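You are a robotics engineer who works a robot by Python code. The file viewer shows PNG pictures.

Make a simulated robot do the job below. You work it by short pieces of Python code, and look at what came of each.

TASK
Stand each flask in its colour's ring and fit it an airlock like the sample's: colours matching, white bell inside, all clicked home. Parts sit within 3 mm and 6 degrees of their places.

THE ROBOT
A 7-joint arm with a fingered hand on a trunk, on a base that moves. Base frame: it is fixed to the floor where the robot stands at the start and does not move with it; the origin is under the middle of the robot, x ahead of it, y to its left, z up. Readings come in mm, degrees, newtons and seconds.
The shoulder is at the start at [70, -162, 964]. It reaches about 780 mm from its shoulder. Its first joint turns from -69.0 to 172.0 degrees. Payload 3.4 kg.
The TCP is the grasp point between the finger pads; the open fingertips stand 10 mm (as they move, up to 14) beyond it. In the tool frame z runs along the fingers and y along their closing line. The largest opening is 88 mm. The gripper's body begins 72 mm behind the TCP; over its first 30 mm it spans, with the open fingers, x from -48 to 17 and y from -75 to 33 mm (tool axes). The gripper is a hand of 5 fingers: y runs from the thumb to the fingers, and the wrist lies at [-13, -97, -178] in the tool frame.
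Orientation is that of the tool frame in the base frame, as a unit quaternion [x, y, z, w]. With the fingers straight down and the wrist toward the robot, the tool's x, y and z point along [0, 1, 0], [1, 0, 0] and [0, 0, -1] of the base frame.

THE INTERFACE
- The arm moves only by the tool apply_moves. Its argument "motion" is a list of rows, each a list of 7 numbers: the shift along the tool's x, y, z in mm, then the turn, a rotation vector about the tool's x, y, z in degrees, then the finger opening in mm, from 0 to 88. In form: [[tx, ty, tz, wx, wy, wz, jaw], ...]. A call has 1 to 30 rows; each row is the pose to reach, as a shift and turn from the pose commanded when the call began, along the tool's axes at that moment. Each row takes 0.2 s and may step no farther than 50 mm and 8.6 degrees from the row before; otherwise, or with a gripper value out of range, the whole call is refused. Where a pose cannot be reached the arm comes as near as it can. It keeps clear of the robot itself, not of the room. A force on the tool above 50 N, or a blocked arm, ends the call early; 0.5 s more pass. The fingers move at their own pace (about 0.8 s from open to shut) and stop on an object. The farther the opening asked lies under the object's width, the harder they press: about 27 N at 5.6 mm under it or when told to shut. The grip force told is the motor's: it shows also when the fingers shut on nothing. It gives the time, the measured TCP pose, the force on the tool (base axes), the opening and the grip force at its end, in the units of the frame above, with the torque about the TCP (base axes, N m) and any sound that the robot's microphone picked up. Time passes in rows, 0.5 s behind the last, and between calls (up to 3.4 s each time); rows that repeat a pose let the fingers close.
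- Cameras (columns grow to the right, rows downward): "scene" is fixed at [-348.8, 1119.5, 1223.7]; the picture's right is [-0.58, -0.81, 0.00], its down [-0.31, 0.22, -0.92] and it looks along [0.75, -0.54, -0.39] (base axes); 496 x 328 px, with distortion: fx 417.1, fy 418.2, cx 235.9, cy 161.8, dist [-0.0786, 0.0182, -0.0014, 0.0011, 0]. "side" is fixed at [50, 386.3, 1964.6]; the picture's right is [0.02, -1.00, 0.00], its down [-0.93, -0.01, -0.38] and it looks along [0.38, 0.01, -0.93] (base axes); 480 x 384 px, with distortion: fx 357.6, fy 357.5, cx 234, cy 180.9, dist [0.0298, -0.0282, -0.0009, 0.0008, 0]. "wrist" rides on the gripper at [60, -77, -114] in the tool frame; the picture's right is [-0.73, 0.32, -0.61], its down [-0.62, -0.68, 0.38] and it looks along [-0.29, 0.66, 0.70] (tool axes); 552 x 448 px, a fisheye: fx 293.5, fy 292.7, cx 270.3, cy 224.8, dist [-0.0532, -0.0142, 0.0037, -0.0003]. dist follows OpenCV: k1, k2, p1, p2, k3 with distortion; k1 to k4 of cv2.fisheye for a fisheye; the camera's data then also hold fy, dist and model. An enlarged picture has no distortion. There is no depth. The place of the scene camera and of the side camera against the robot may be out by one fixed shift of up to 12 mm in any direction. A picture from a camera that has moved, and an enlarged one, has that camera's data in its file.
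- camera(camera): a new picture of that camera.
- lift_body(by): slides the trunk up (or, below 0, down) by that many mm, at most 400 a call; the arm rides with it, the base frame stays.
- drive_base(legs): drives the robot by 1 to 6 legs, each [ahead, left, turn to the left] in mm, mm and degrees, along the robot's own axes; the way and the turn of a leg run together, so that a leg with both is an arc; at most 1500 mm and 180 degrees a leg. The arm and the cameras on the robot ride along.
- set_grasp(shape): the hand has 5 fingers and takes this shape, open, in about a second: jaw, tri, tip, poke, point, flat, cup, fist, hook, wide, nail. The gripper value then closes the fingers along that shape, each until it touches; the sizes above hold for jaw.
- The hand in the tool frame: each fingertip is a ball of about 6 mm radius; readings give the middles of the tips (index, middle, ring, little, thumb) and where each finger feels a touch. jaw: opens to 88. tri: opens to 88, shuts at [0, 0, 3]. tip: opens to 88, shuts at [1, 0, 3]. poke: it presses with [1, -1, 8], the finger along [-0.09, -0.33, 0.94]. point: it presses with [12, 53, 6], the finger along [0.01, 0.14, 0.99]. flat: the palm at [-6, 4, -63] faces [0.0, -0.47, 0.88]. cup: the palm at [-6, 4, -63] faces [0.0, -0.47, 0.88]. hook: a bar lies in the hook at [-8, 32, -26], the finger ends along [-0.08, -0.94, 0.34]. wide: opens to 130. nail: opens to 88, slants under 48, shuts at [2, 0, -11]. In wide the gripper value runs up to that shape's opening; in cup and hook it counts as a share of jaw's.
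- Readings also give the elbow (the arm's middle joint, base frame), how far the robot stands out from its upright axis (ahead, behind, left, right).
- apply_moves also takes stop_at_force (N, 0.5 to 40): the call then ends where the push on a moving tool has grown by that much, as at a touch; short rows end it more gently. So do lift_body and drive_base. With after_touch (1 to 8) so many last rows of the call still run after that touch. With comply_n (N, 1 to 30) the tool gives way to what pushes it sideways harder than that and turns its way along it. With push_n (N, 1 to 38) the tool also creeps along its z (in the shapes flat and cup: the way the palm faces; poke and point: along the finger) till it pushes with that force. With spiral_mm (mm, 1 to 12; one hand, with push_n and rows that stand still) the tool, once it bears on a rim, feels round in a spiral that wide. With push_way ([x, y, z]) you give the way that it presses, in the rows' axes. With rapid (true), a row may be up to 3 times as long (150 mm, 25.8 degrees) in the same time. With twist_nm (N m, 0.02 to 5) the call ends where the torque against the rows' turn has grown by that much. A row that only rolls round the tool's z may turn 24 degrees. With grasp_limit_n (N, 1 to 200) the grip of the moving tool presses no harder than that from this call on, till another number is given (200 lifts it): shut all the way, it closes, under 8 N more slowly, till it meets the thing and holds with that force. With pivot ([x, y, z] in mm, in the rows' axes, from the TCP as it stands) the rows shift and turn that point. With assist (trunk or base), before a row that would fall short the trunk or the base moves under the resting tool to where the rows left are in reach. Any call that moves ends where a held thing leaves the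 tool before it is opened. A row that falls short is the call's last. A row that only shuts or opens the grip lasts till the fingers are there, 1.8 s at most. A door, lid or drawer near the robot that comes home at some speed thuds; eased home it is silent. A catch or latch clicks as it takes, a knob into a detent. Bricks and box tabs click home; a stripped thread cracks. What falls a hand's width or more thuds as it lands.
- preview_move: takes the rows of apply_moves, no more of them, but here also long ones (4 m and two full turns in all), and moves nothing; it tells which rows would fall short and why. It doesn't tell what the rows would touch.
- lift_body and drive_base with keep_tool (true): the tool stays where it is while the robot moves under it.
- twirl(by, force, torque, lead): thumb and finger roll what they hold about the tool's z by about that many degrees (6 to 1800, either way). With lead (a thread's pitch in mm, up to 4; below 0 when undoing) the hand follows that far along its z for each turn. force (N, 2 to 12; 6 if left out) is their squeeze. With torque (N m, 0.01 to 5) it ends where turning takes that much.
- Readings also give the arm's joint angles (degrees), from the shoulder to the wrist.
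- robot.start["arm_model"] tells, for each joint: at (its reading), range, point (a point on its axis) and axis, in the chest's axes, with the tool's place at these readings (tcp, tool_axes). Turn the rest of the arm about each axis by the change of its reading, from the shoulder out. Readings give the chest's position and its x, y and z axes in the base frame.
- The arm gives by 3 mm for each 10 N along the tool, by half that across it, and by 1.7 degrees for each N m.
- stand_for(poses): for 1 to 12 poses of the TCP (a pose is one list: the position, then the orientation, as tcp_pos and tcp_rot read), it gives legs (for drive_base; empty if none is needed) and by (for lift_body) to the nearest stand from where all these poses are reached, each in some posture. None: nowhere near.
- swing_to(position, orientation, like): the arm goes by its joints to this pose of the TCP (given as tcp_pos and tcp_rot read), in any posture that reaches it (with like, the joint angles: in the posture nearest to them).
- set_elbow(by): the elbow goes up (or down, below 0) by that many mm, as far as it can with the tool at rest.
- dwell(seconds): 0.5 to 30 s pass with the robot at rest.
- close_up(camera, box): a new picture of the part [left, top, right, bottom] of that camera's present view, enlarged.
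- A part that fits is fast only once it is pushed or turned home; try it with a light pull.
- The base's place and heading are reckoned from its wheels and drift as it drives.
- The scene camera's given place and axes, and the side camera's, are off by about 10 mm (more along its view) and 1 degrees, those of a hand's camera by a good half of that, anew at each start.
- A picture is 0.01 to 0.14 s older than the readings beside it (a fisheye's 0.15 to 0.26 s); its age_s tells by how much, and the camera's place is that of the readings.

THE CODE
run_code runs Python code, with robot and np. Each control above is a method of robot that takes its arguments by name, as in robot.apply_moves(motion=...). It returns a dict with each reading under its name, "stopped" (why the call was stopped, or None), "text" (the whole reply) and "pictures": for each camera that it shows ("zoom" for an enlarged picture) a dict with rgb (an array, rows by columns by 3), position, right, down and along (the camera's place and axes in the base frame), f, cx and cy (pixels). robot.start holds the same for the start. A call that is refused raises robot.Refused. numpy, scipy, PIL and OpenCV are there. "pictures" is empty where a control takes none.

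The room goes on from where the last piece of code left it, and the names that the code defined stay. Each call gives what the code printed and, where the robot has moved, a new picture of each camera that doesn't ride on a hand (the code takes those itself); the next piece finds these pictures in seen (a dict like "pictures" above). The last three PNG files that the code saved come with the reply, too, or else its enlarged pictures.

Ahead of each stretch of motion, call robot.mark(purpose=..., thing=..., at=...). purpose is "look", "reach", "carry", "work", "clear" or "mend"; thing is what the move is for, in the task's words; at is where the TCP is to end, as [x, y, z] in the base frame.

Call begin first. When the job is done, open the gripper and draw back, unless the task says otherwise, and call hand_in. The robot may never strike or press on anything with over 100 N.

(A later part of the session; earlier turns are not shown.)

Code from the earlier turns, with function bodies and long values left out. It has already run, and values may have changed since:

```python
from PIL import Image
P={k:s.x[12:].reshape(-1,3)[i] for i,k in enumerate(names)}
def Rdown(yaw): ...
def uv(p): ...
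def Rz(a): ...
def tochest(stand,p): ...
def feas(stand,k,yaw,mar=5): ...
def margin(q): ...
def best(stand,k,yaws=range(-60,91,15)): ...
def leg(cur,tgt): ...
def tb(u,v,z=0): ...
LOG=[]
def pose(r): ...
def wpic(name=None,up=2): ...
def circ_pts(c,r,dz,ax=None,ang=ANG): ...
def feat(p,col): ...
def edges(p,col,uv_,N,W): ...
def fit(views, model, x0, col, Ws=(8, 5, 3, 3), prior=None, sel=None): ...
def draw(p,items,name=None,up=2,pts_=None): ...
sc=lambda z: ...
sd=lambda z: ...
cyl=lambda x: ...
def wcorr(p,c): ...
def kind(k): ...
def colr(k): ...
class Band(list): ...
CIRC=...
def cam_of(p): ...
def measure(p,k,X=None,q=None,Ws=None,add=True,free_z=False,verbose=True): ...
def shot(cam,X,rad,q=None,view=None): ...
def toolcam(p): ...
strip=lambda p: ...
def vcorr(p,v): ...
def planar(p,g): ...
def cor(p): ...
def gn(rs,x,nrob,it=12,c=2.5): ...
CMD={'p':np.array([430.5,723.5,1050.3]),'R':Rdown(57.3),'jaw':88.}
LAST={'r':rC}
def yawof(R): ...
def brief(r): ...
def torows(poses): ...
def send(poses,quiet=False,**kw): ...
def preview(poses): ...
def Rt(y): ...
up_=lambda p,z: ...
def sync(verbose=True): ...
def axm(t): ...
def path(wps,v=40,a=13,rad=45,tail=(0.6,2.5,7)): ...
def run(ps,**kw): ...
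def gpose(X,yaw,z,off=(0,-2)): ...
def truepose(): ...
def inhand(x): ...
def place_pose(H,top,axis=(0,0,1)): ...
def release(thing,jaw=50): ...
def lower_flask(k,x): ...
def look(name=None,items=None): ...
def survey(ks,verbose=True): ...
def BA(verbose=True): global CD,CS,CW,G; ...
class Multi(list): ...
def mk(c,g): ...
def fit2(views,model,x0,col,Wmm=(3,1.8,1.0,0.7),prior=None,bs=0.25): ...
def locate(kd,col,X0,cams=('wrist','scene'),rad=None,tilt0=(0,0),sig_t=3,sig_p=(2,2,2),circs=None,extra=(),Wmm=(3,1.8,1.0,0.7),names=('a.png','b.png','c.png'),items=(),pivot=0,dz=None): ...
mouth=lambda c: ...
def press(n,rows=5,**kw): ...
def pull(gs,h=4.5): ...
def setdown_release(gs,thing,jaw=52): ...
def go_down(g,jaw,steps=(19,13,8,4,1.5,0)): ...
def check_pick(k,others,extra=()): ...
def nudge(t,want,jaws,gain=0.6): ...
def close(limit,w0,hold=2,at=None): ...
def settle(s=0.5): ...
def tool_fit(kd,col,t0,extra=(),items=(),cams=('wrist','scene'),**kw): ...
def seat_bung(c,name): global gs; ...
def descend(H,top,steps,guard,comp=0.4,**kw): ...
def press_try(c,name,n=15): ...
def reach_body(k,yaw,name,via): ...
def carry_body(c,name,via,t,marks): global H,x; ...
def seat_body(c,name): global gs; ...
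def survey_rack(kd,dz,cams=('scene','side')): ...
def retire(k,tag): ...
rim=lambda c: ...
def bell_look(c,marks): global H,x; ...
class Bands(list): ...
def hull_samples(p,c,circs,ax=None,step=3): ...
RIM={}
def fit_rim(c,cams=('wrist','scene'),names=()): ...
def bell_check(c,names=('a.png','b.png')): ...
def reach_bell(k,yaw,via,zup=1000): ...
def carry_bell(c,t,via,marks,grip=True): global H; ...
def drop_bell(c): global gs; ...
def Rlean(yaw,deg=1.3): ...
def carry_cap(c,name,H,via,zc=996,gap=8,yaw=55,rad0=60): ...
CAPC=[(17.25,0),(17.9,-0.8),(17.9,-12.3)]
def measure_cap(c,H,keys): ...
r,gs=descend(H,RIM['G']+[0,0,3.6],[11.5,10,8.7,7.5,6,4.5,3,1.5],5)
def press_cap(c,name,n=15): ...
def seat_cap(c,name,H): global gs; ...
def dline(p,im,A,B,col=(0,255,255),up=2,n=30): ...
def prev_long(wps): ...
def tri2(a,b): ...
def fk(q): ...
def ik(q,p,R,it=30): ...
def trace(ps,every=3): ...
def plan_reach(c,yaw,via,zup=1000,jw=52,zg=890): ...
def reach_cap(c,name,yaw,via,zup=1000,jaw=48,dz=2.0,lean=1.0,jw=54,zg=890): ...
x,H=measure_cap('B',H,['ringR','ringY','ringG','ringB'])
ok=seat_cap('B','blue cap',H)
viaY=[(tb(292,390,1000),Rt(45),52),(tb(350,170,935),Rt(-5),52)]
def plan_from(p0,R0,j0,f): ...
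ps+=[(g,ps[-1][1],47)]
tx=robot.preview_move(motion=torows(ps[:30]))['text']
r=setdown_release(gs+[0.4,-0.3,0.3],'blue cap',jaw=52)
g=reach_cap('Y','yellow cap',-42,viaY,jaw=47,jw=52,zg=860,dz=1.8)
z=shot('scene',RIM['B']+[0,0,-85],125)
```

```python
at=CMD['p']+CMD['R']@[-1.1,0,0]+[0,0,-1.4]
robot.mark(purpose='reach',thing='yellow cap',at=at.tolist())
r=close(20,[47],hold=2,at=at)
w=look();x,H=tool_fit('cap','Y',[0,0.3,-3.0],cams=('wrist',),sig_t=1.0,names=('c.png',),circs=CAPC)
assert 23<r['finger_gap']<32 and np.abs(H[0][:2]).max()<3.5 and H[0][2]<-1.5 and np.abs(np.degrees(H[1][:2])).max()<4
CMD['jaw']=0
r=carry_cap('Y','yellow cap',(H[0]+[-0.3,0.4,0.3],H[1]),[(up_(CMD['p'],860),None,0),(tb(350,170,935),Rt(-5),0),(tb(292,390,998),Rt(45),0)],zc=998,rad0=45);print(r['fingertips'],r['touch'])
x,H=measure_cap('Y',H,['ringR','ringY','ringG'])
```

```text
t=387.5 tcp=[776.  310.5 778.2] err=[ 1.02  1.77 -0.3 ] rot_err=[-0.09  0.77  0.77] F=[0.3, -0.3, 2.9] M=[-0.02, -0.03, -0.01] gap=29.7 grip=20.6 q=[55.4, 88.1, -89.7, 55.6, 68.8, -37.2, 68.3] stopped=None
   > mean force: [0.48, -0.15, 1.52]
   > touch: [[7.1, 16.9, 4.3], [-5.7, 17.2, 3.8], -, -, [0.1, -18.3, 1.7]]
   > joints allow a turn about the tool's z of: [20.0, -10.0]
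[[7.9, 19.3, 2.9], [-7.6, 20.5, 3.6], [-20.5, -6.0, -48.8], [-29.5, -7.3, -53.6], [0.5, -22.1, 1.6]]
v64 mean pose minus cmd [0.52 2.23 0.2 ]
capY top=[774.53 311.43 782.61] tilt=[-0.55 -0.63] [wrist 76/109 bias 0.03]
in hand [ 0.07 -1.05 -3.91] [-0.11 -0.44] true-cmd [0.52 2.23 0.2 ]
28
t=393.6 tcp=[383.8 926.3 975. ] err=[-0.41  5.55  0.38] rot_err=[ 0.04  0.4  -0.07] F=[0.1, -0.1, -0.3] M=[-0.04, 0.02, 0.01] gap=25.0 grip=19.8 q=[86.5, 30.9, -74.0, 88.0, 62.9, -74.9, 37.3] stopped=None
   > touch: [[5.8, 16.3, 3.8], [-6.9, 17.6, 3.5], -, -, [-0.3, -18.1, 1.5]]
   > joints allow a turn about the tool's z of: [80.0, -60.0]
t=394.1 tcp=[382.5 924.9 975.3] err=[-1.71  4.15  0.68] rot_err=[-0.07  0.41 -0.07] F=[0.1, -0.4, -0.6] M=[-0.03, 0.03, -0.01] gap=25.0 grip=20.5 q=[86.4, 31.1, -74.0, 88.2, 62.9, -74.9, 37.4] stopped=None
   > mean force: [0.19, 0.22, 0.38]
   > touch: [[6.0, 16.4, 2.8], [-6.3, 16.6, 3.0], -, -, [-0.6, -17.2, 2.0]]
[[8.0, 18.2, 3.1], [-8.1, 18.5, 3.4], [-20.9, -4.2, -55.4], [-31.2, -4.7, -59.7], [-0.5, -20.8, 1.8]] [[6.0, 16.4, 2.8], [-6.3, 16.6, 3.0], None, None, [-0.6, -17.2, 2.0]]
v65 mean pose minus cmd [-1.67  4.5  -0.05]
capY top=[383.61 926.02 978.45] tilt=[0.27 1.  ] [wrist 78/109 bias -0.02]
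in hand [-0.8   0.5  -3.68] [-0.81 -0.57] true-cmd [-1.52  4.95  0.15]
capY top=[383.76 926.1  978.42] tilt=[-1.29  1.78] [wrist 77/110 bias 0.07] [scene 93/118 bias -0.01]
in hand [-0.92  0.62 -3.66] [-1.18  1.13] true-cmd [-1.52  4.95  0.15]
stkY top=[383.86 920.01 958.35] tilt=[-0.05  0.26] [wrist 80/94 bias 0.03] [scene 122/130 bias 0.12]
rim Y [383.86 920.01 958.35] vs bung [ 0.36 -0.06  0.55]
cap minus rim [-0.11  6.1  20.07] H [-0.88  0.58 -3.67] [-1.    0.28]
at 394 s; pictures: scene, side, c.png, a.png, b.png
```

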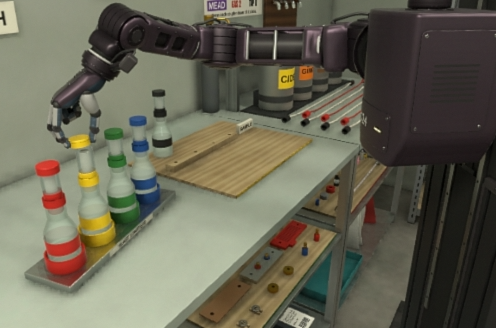

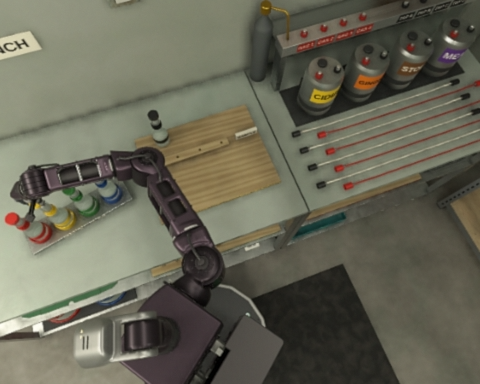

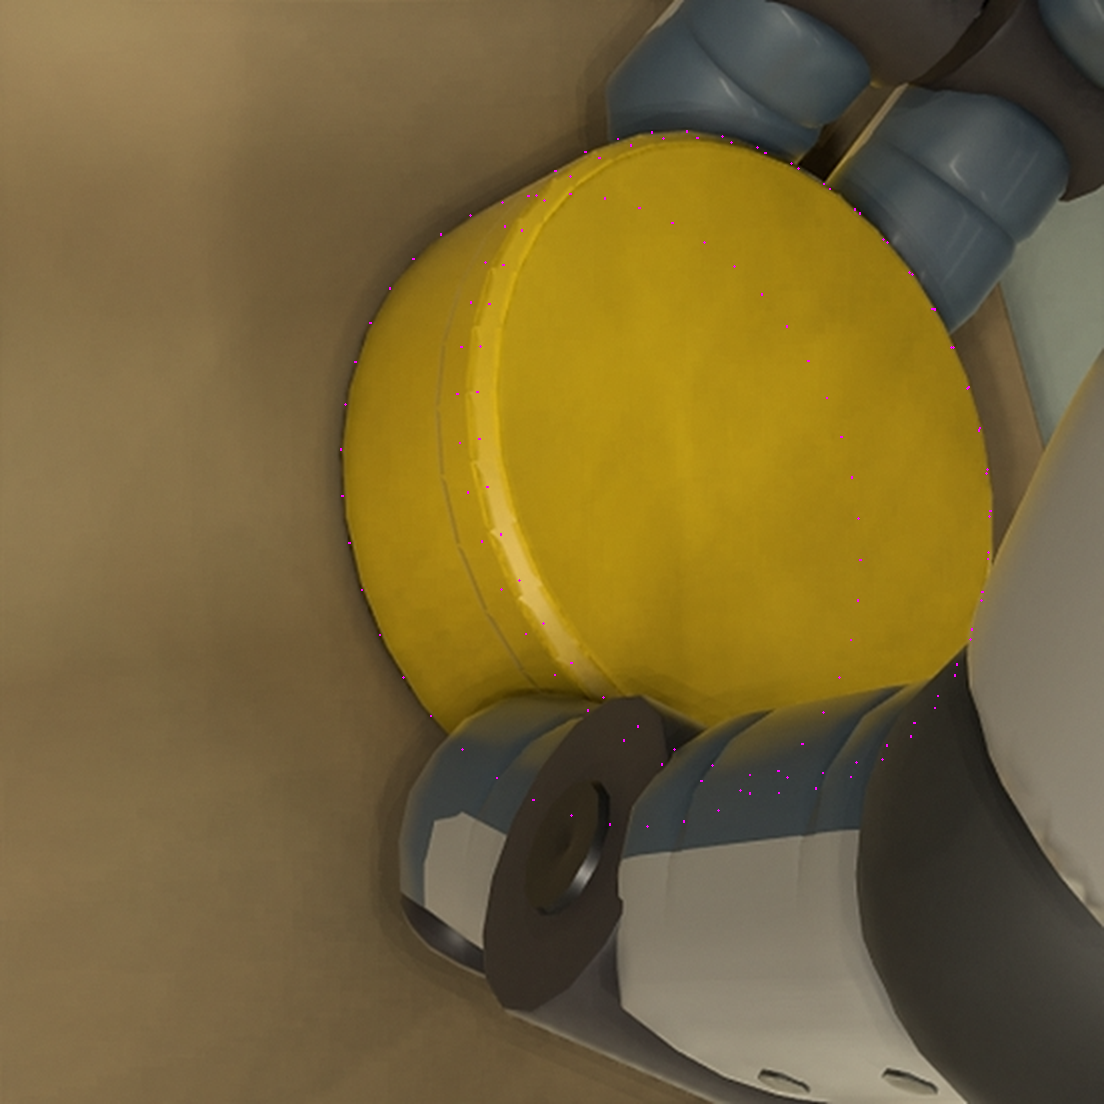

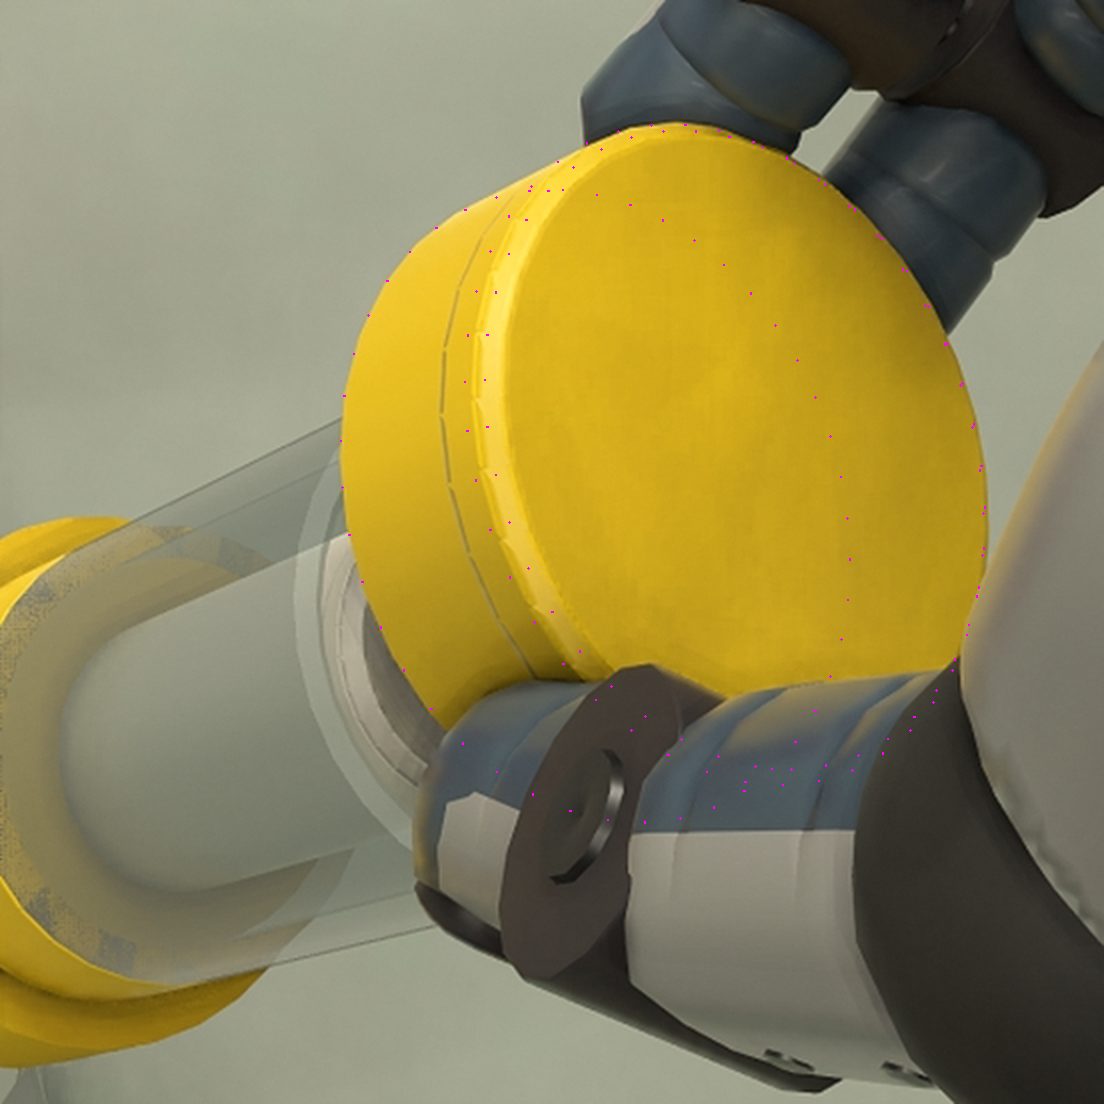

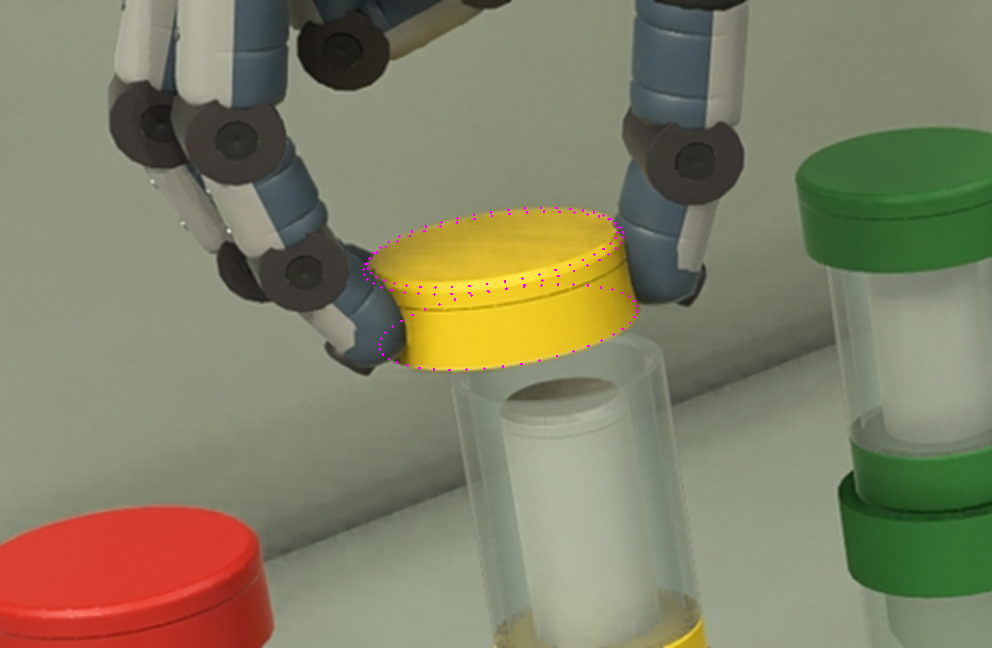

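```python
r=settle(1.0)
x,H=measure_cap('Y',H,['ringR','ringY','ringG'])
```

```text
t=395.1 tcp=[382.5 924.9 975.4] err=[-1.71  4.15  0.78] rot_err=[ 0.04  0.4  -0.07] F=[-0.5, 0.8, -0.2] M=[0.02, -0.03, 0.01] gap=25.0 grip=19.5 q=[86.4, 31.1, -74.0, 88.2, 62.9, -74.9, 37.4] stopped=None
   > mean force: [-0.04, -0.15, -0.31]
   > touch: [[6.3, 16.4, 3.0], [-6.5, 16.2, 2.9], -, -, [0.4, -18.0, 2.5]]
v66 mean pose minus cmd [-1.67  4.45  0.06]
capY top=[382.84 925.97 978.1 ] tilt=[0.65 0.56] [wrist 77/109 bias -0.00]
in hand [-0.01  0.45 -3.32] [-0.48 -1.  ] true-cmd [-1.51  4.75  0.16]
capY top=[382.74 925.94 978.57] tilt=[-1.04  1.31] [wrist 76/110 bias 0.04] [scene 86/118 bias -0.03]
in hand [ 0.08  0.4  -3.79] [-0.78  0.82] true-cmd [-1.51  4.75  0.16]
stkY top=[383.83 919.93 958.36] tilt=[-0.06  0.25] [wrist 80/94 bias 0.03] [scene 119/130 bias 0.13]
rim Y [383.83 919.93 958.36] vs bung [ 0.34 -0.12  0.55]
cap minus rim [-1.09  6.01 20.22] H [ 0.05  0.42 -3.63] [-0.63 -0.09]
at 395 s; pictures: scene, side, a.png, b.png
```

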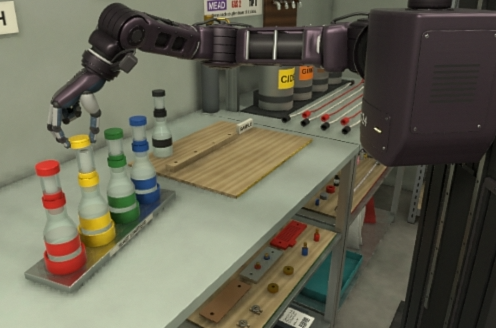

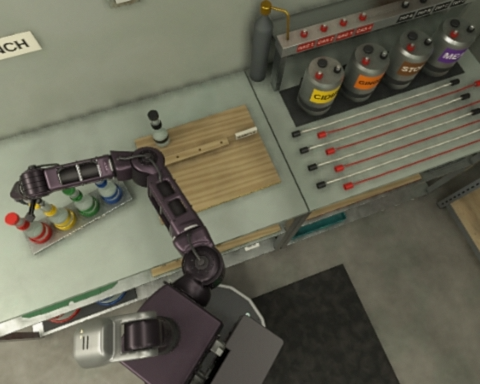

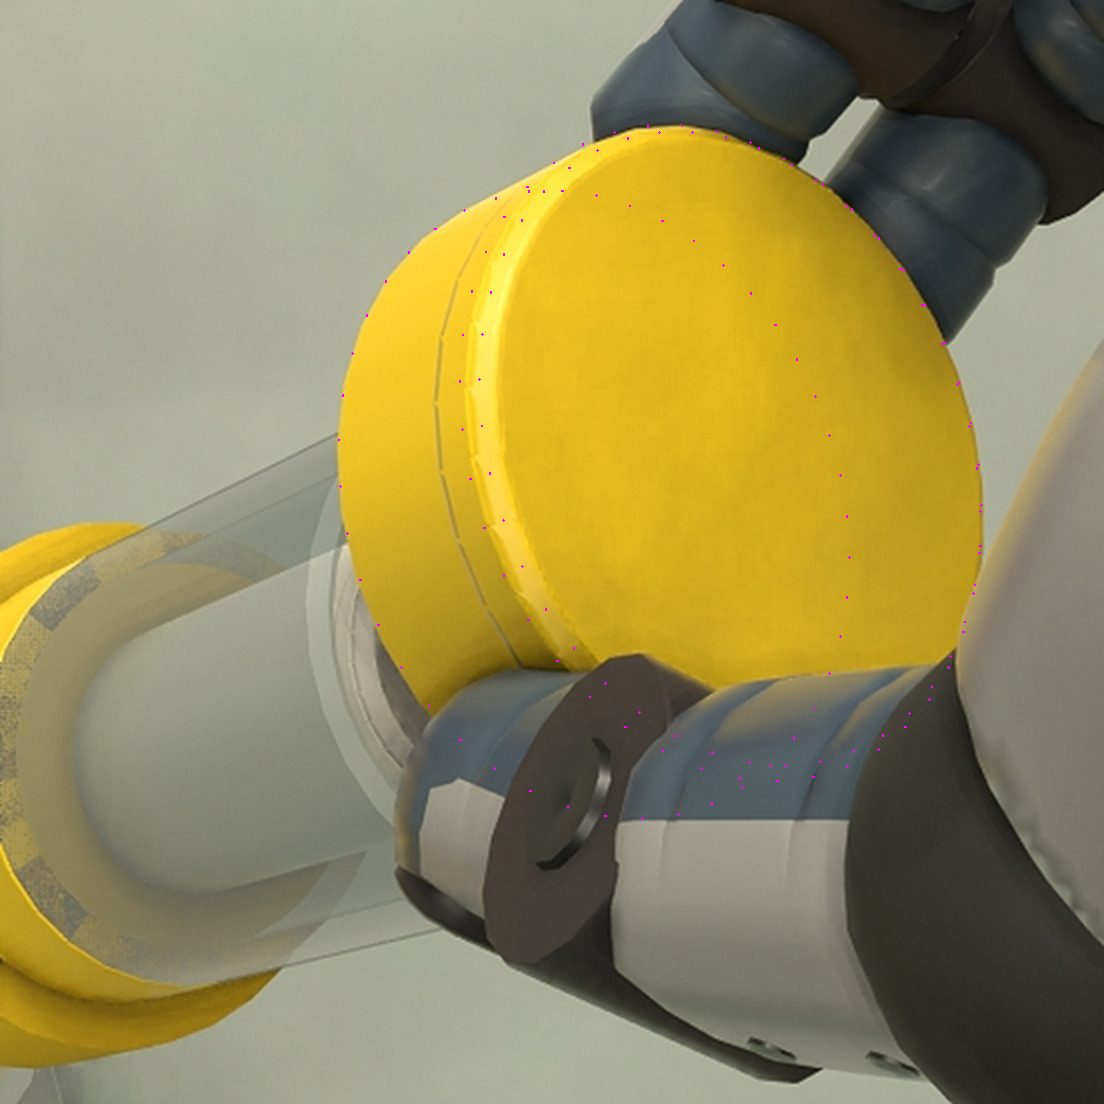

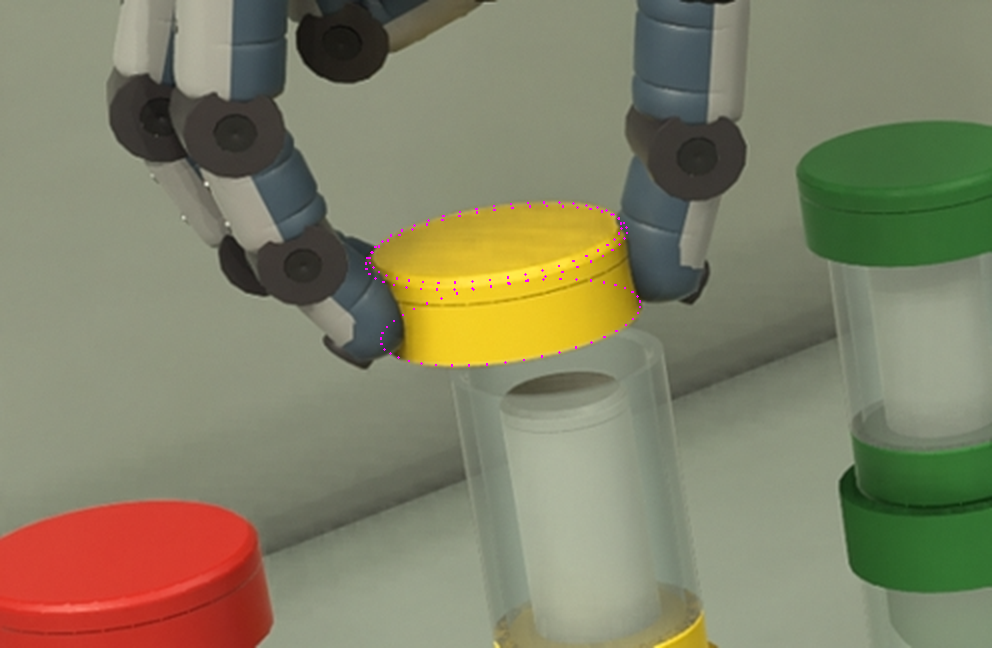

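```python
old=dict(CMD);sync();print(old['p'],CMD['p'],pose(LAST['r'])[0],truepose()[0])
for t in LOG[-6:]: print([l for l in t.split('\n') if l.startswith(('tcp_pos','chest pos','robot x','joint ang'))])
```

```text
sync: dp [ 0.05 -0.05  0.28] dR [-0.02 -0.05  0.  ] rms 0.83
[384.21 920.75 974.62] [384.26 920.7  974.9 ] [382.5 924.9 975.4] [382.7  925.51 974.78]
['tcp_pos: [776.7, 310.2, 781.2]', 'joint angles: [55.9, 88.4, -89.6, 56.0, 68.3, -37.8, 68.5]', 'robot x, y, heading: [-29.8, 449.0, 56.7]', 'chest position: [5.5, 453.5, 1113.6]']
['tcp_pos: [776.6, 310.4, 781.2]', 'joint angles: [55.9, 88.4, -89.6, 56.0, 68.3, -37.8, 68.5]', 'robot x, y, heading: [-29.8, 449.0, 56.7]', 'chest position: [5.5, 453.5, 1113.6]']
['tcp_pos: [776.0, 310.5, 778.2]', 'joint angles: [55.4, 88.1, -89.7, 55.6, 68.8, -37.2, 68.3]', 'robot x, y, heading: [-29.8, 449.0, 56.7]', 'chest position: [5.4, 453.9, 1114.3]']
['tcp_pos: [383.8, 926.3, 975.0]', 'joint angles: [86.5, 30.9, -74.0, 88.0, 62.9, -74.9, 37.3]', 'robot x, y, heading: [-29.8, 449.0, 56.7]', 'chest position: [5.1, 455.2, 1115.1]']
['tcp_pos: [382.5, 924.9, 975.3]', 'joint angles: [86.4, 31.1, -74.0, 88.2, 62.9, -74.9, 37.4]', 'robot x, y, heading: [-29.8, 449.0, 56.7]', 'chest position: [5.2, 455.2, 1115.1]']
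['tcp_pos: [382.5, 924.9, 975.4]', 'joint angles: [86.4, 31.1, -74.0, 88.2, 62.9, -74.9, 37.4]', 'robot x, y, heading: [-29.8, 449.0, 56.7]', 'chest position: [5.2, 455.2, 1115.1]']
at 395 s; pictures: scene, side
```

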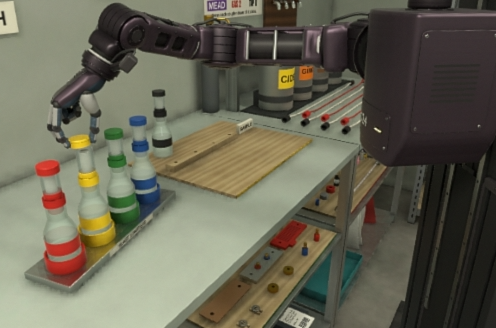

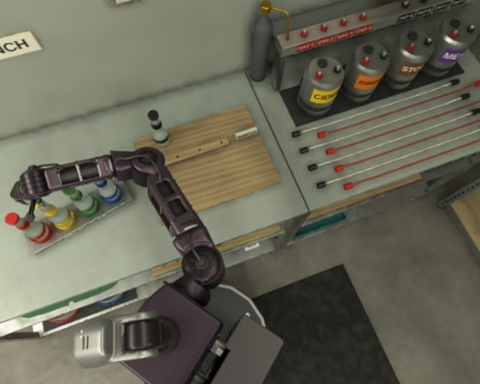

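```python
e=truepose()[0]-CMD['p'];e[2]=0
gs,Rg=place_pose(H,RIM['Y']+[0,0,3.6]);gc=gs-0.35*e;h=CMD['p'][2]-gs[2];print(gs,gc,h)
r=send([((CMD['p']+gc+[0,0,h-1.5])/2,Rg,0),(gc+[0,0,h-2.5],Rg,0),(gc+[0,0,13],Rg,0)],stop_at_force=4)
if r['stopped']: sync()
r=settle()
x,H=measure_cap('Y',H,['ringR','ringY','ringG'])
```

```text
[383.81 919.5  958.33] [384.36 917.82 958.33] 16.572663570170107
t=396.8 tcp=[383.3 918.4 970.6] err=[-1.06  0.58 -0.73] rot_err=[0.17 0.02 0.16] F=[-0.6, -0.8, 0.1] M=[0.02, -0.01, 0.02] gap=25.0 grip=20.3 q=[88.7, 33.0, -78.5, 90.7, 63.8, -72.3, 39.6] stopped=None
   > touch: [[7.1, 16.2, 2.9], [-6.1, 16.0, 2.7], -, -, [0.6, -18.3, 1.8]]
   > joints allow a turn about the tool's z of: [90.0, -60.0]
t=397.3 tcp=[383.3 918.7 970.4] err=[-1.06  0.88 -0.93] rot_err=[ 0.16 -0.09  0.17] F=[0.3, 0.4, -0.3] M=[0.01, -0.02, 0.01] gap=25.0 grip=19.9 q=[88.7, 33.0, -78.5, 90.7, 63.8, -72.3, 39.6] stopped=None
   > mean force: [0.12, 0.11, 0.2]
   > touch: [[7.5, 16.2, 3.0], [-5.5, 15.7, 2.9], -, -, [0.1, -19.0, 2.0]]
v67 mean pose minus cmd [-2.08  1.58 -1.01]
capY top=[382.8  919.2  974.52] tilt=[0.69 0.01] [wrist 77/109 bias 0.00]
in hand [ 0.1   0.22 -3.72] [-0.81 -0.58] true-cmd [-1.48  1.13 -0.53]
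capY top=[382.78 919.42 974.66] tilt=[-0.86  0.15] [wrist 74/110 bias 0.02] [scene 77/118 bias -0.05]
in hand [ 0.17  0.44 -3.86] [-0.57  0.96] true-cmd [-1.48  1.13 -0.53]
stkY top=[383.6  919.95 958.42] tilt=[-0.06  0.29] [wrist 84/95 bias 0.05] [scene 105/130 bias 0.13]
rim Y [383.6  919.95 958.42] vs bung [ 0.14 -0.11  0.63]
cap minus rim [-0.81 -0.53 16.24] H [ 0.14  0.36 -3.81] [-0.69  0.19]
at 397 s; pictures: scene, side, a.png, b.png
```

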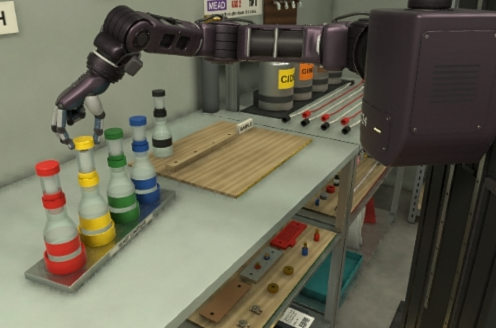

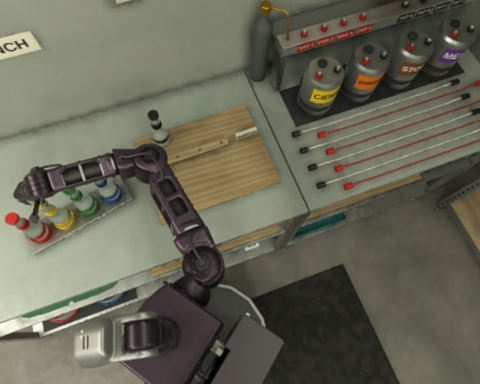

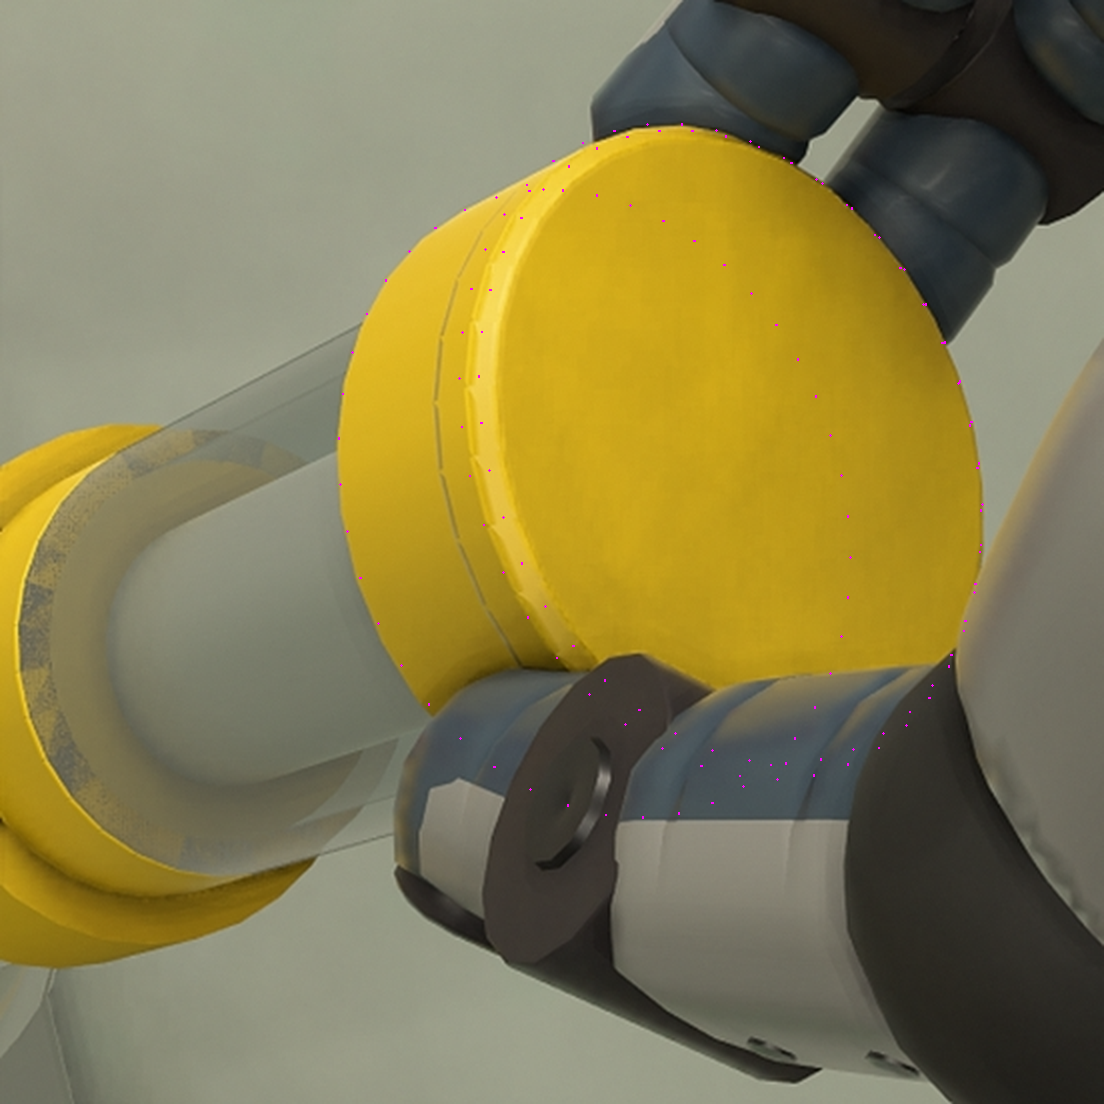

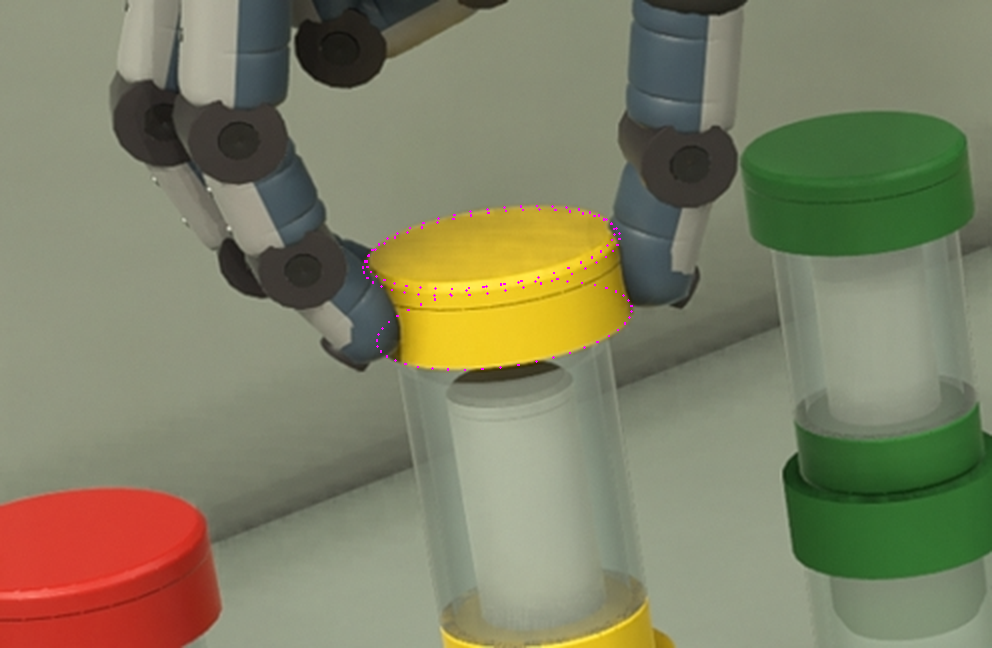

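```python
ok=seat_cap('Y','yellow cap',H);print(ok)
```

```text
t=399.3 tcp=[385.6 919.6 960.5] err=[1.32 0.49 0.79] rot_err=[-0.1   0.03  0.16] F=[-1.1, 0.6, 1.7] M=[0.0, 0.01, 0.03] gap=24.8 grip=20.0 q=[87.3, 33.2, -78.8, 90.6, 62.7, -71.2, 39.6] stopped=None
   > touch: [[7.6, 15.6, 2.6], [-5.6, 15.4, 3.3], -, -, [0.6, -18.0, 1.5]]
   > joints allow a turn about the tool's z of: [90.0, -60.0]
tcp above seated 2.292380761078334 cmd above 1.5 side [1.91 0.04]
t=400.5 tcp=[383.9 920.7 957.4] err=[-0.38  1.59 -2.31] rot_err=[ 0.36 -0.03  0.05] F=[-0.9, -0.1, 14.2] M=[0.01, 0.02, 0.03] gap=26.1 grip=19.9 q=[86.6, 33.2, -78.7, 90.2, 62.0, -70.4, 39.4] stopped=None
   > mean force: [-0.2, 0.66, 9.65]
   > touch: [[6.3, 15.2, 3.5], [-5.9, 16.4, 2.2], -, -, [1.2, -17.2, 1.8]]
   > joints allow a turn about the tool's z of: [90.0, -70.0]
   > heard: snap
sync: dp [  1.11  -0.13 -10.7 ] dR [0.04 0.02 0.01] rms 0.82
pressed [ 0.21  1.14 -0.81]
t=401.7 tcp=[381.4 919.7 960.5] err=[-2.29  0.14 -2.21] rot_err=[-0.11  0.24  0.04] F=[-0.1, -0.4, -1.5] M=[0.07, -0.02, 0.01] gap=24.4 grip=19.5 q=[87.3, 33.0, -78.5, 91.1, 62.3, -71.7, 40.1] stopped=None
   > mean force: [-0.05, 0.33, -1.74]
   > touch: [[6.5, 16.0, 3.3], [-5.7, 16.4, 2.7], -, -, [0.8, -18.4, 1.7]]
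   > joints allow a turn about the tool's z of: [90.0, -70.0]
tcp above seated 2.292380761078334
True
at 402 s; pictures: scene, side, b.png
```

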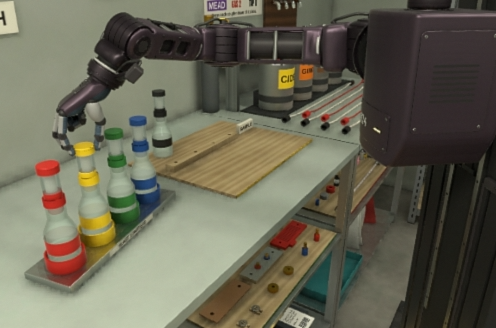

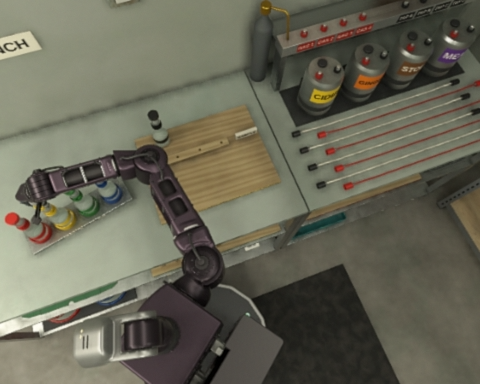

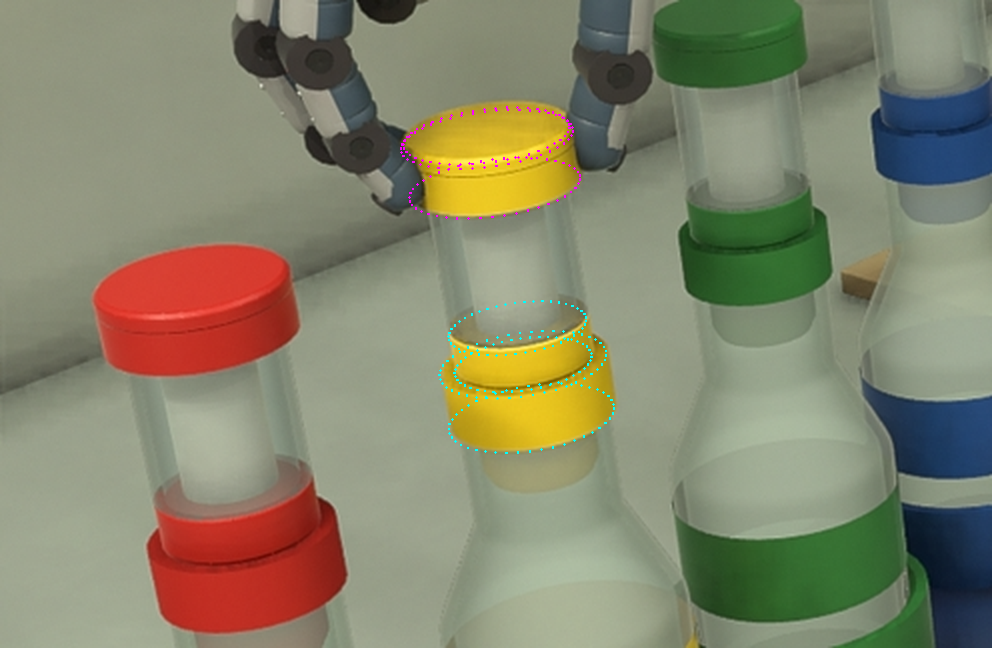

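```python
w=look();survey(['ringR','ringY','ringG'],False);BA(False)
xc,Hc=tool_fit('cap','Y',H[0],sig_t=2,names=(),circs=CAPC)
xs=locate('stk','Y',xc[:3]-[0,0,3.6],sig_t=1.5,sig_p=(2,2,2),dz=-32,rad=48,Wmm=(1.8,1.2,0.8),names=('a.png','b.png'))
print('cap-ring',xc[:3]-P['ringY'],'stk',xs[:3]-P['ringY'],'cap-stk',xc[:3]-xs[:3],P['ringY'],gs,truepose()[0])
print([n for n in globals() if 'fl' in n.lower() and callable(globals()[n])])
```

```text
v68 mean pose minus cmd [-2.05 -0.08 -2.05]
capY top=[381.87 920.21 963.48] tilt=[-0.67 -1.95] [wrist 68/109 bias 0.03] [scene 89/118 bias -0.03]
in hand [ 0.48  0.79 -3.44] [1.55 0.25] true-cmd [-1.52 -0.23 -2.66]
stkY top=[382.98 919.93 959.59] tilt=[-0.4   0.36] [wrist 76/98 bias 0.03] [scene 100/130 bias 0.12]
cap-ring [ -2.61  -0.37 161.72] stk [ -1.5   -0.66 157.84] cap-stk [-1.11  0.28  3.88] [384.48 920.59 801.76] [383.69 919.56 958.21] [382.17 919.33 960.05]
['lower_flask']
at 402 s; pictures: a.png, b.png
```

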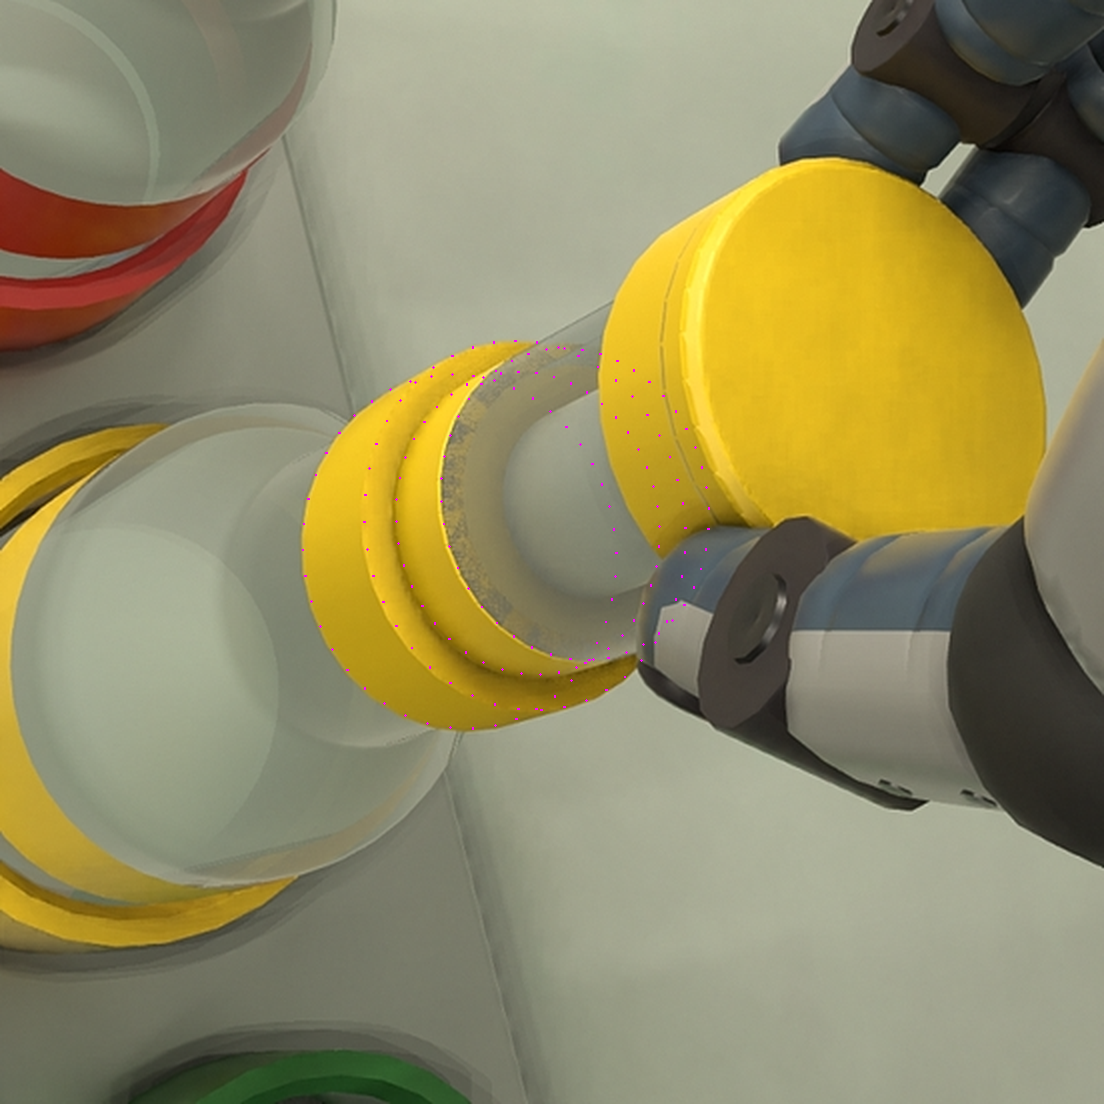

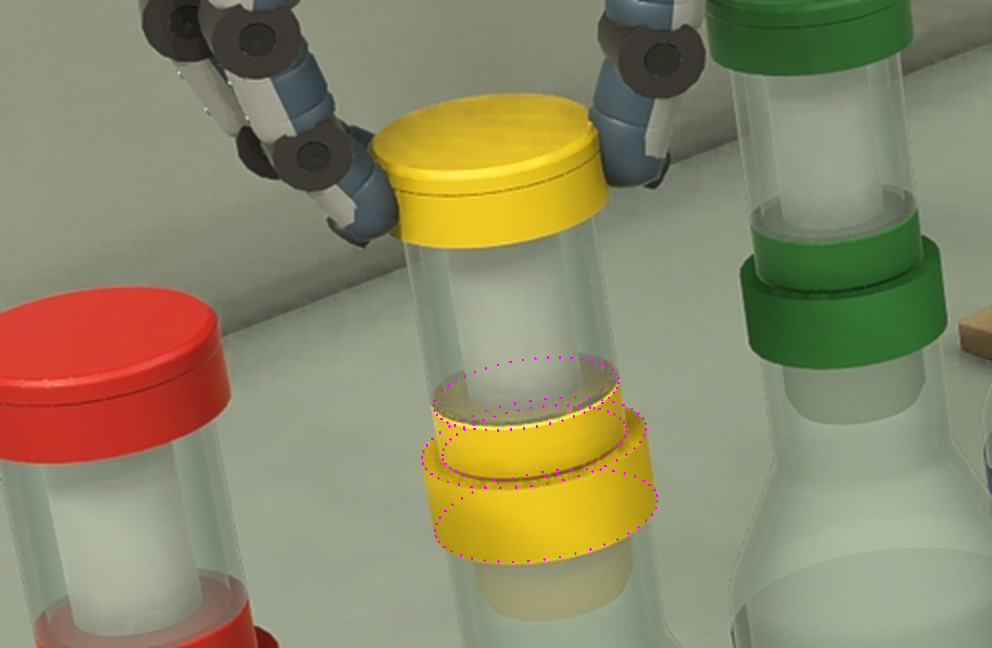

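```python
r=setdown_release(gs+[0.5,0.3,0.6],'yellow cap',jaw=52)
w=look();survey(['ringR','ringY','ringG'],False);BA(False)
xc=locate('cap','Y',RIM['Y']+[0,0,3.6],sig_t=1,names=(),circs=CAPC)
xs=locate('stk','Y',RIM['Y'],sig_t=0.5,sig_p=(2,2,2),dz=-32,rad=48,Wmm=(1.8,1.2,0.8),names=('a.png','b.png'))
print('cap-ring',xc[:3]-P['ringY'],'stk',xs[:3]-P['ringY'],'cap-stk',xc[:3]-xs[:3])
```

```text
t=403.4 tcp=[383.2 919.2 958.5] err=[-0.99 -0.66 -0.01] rot_err=[-0.11  0.24  0.04] F=[-1.2, 0.7, -0.3] M=[-0.02, -0.03, -0.01] gap=52.3 grip=0.1 q=[87.0, 33.0, -78.5, 90.9, 62.2, -71.5, 39.9] stopped=None
   > joints allow a turn about the tool's z of: [90.0, -70.0]
v69 mean pose minus cmd [-1.27 -0.51 -0.31]
capY top=[384.72 919.17 962.1 ] tilt=[-0.42 -1.22] [wrist 83/109 bias 0.09] [scene 118/118 bias -0.02]
stkY top=[385.06 919.23 958.33] tilt=[-0.16  0.43] [wrist 78/98 bias 0.04] [scene 120/130 bias 0.12]
cap-ring [  0.22  -1.4  160.34] stk [  0.56  -1.35 156.56] cap-stk [-0.34 -0.05  3.77]
at 403 s; pictures: scene, side, a.png, b.png
```

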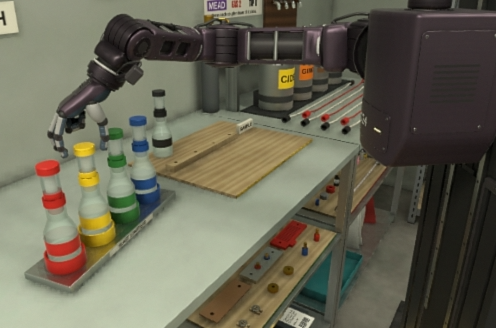

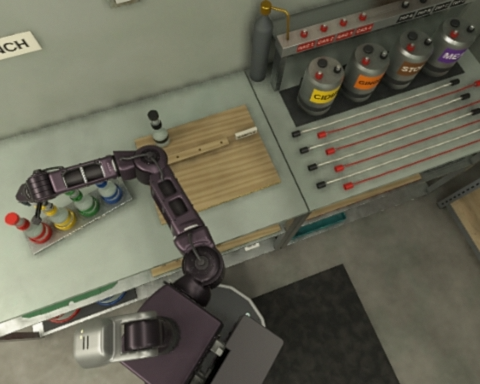

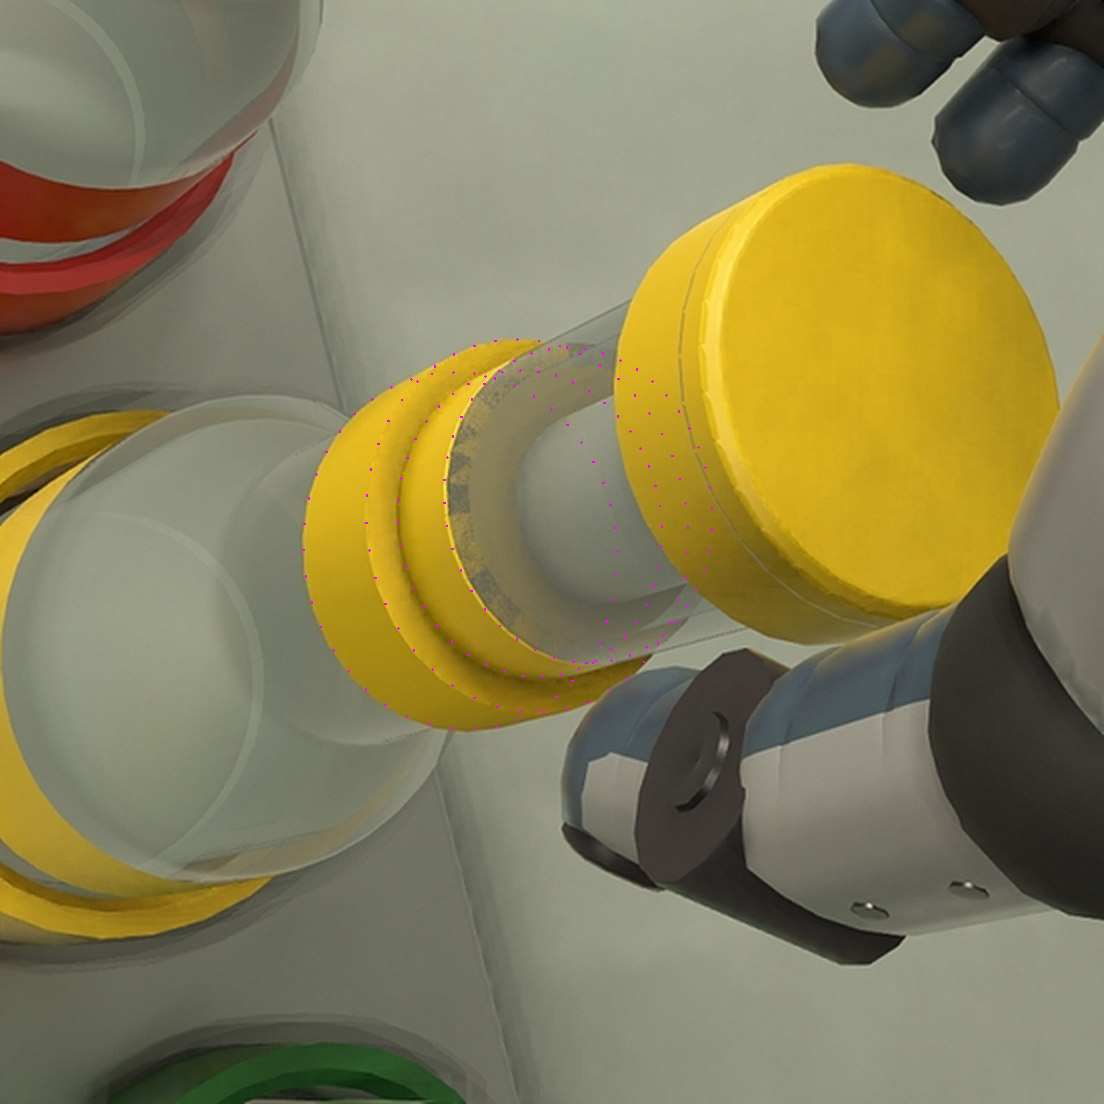

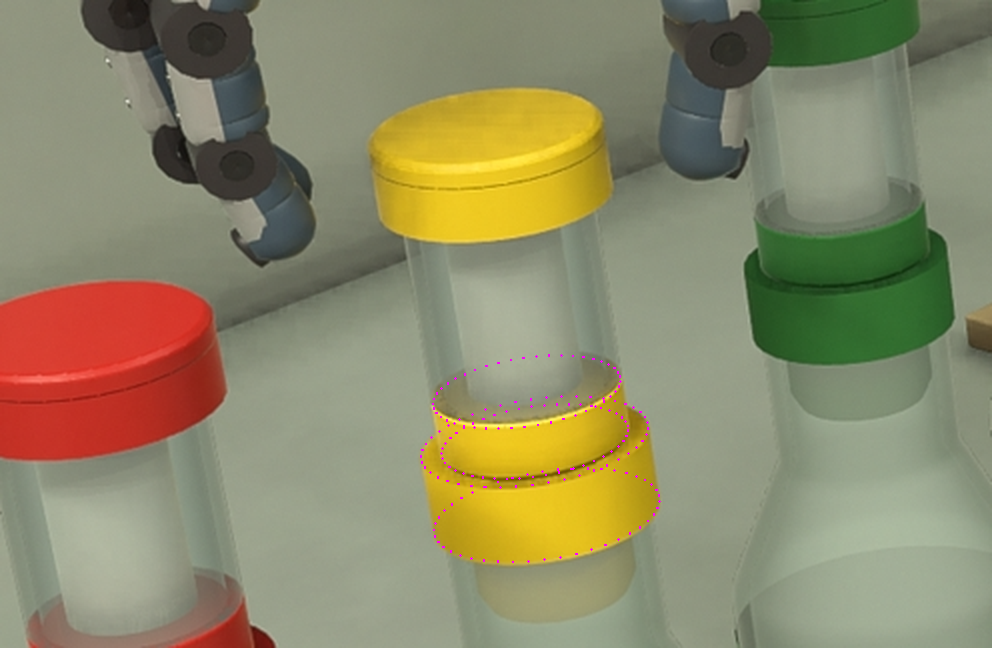

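```python
end=tb(180,450,1000)
robot.mark(purpose='clear',thing='flasks with airlocks',at=end.tolist())
ps=path([(up_(CMD['p'],1002),None,54),(end,Rt(55),80)],v=42,a=13,rad=[20]);print(len(ps))
r=run(ps);r=settle(1.0)
w=look();Image.fromarray(w['rgb']).resize((1104,896),Image.LANCZOS).save('a.png')
z=shot('scene',tb(290,640,865),190);Image.fromarray(z['rgb']).resize((1240,int(1240*z['rgb'].shape[0]/z['rgb'].shape[1])),Image.LANCZOS).save('b.png')
z=shot('side',tb(265,680,865),190);Image.fromarray(z['rgb']).resize((1100,int(1100*z['rgb'].shape[0]/z['rgb'].shape[1])),Image.LANCZOS).save('c.png')
```

```text
15
t=407.6 tcp=[409.6 637.8 999.9] err=[-1.02  1.58 -0.1 ] rot_err=[0.01 0.11 0.16] F=[0.1, 0.0, -0.7] M=[0.03, -0.01, 0.01] gap=80.5 grip=0.0 q=[95.3, 87.0, -75.5, 138.7, 82.7, -72.3, 35.0] stopped=None
   > joints allow a turn about the tool's z of: [20.0, -70.0]
t=408.6 tcp=[409.5 637.4 999.5] err=[-1.12  1.18 -0.5 ] rot_err=[0.01 0.11 0.16] F=[0.6, -0.2, -0.3] M=[0.03, 0.01, -0.04] gap=80.5 grip=0.0 q=[95.3, 87.1, -75.5, 138.8, 82.7, -72.2, 35.0] stopped=None
   > mean force: [0.02, 0.11, -0.08]
v70 mean pose minus cmd [-0.94  0.99 -0.9 ]
at 409 s; pictures: scene, side, a.png, b.png, c.png
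```

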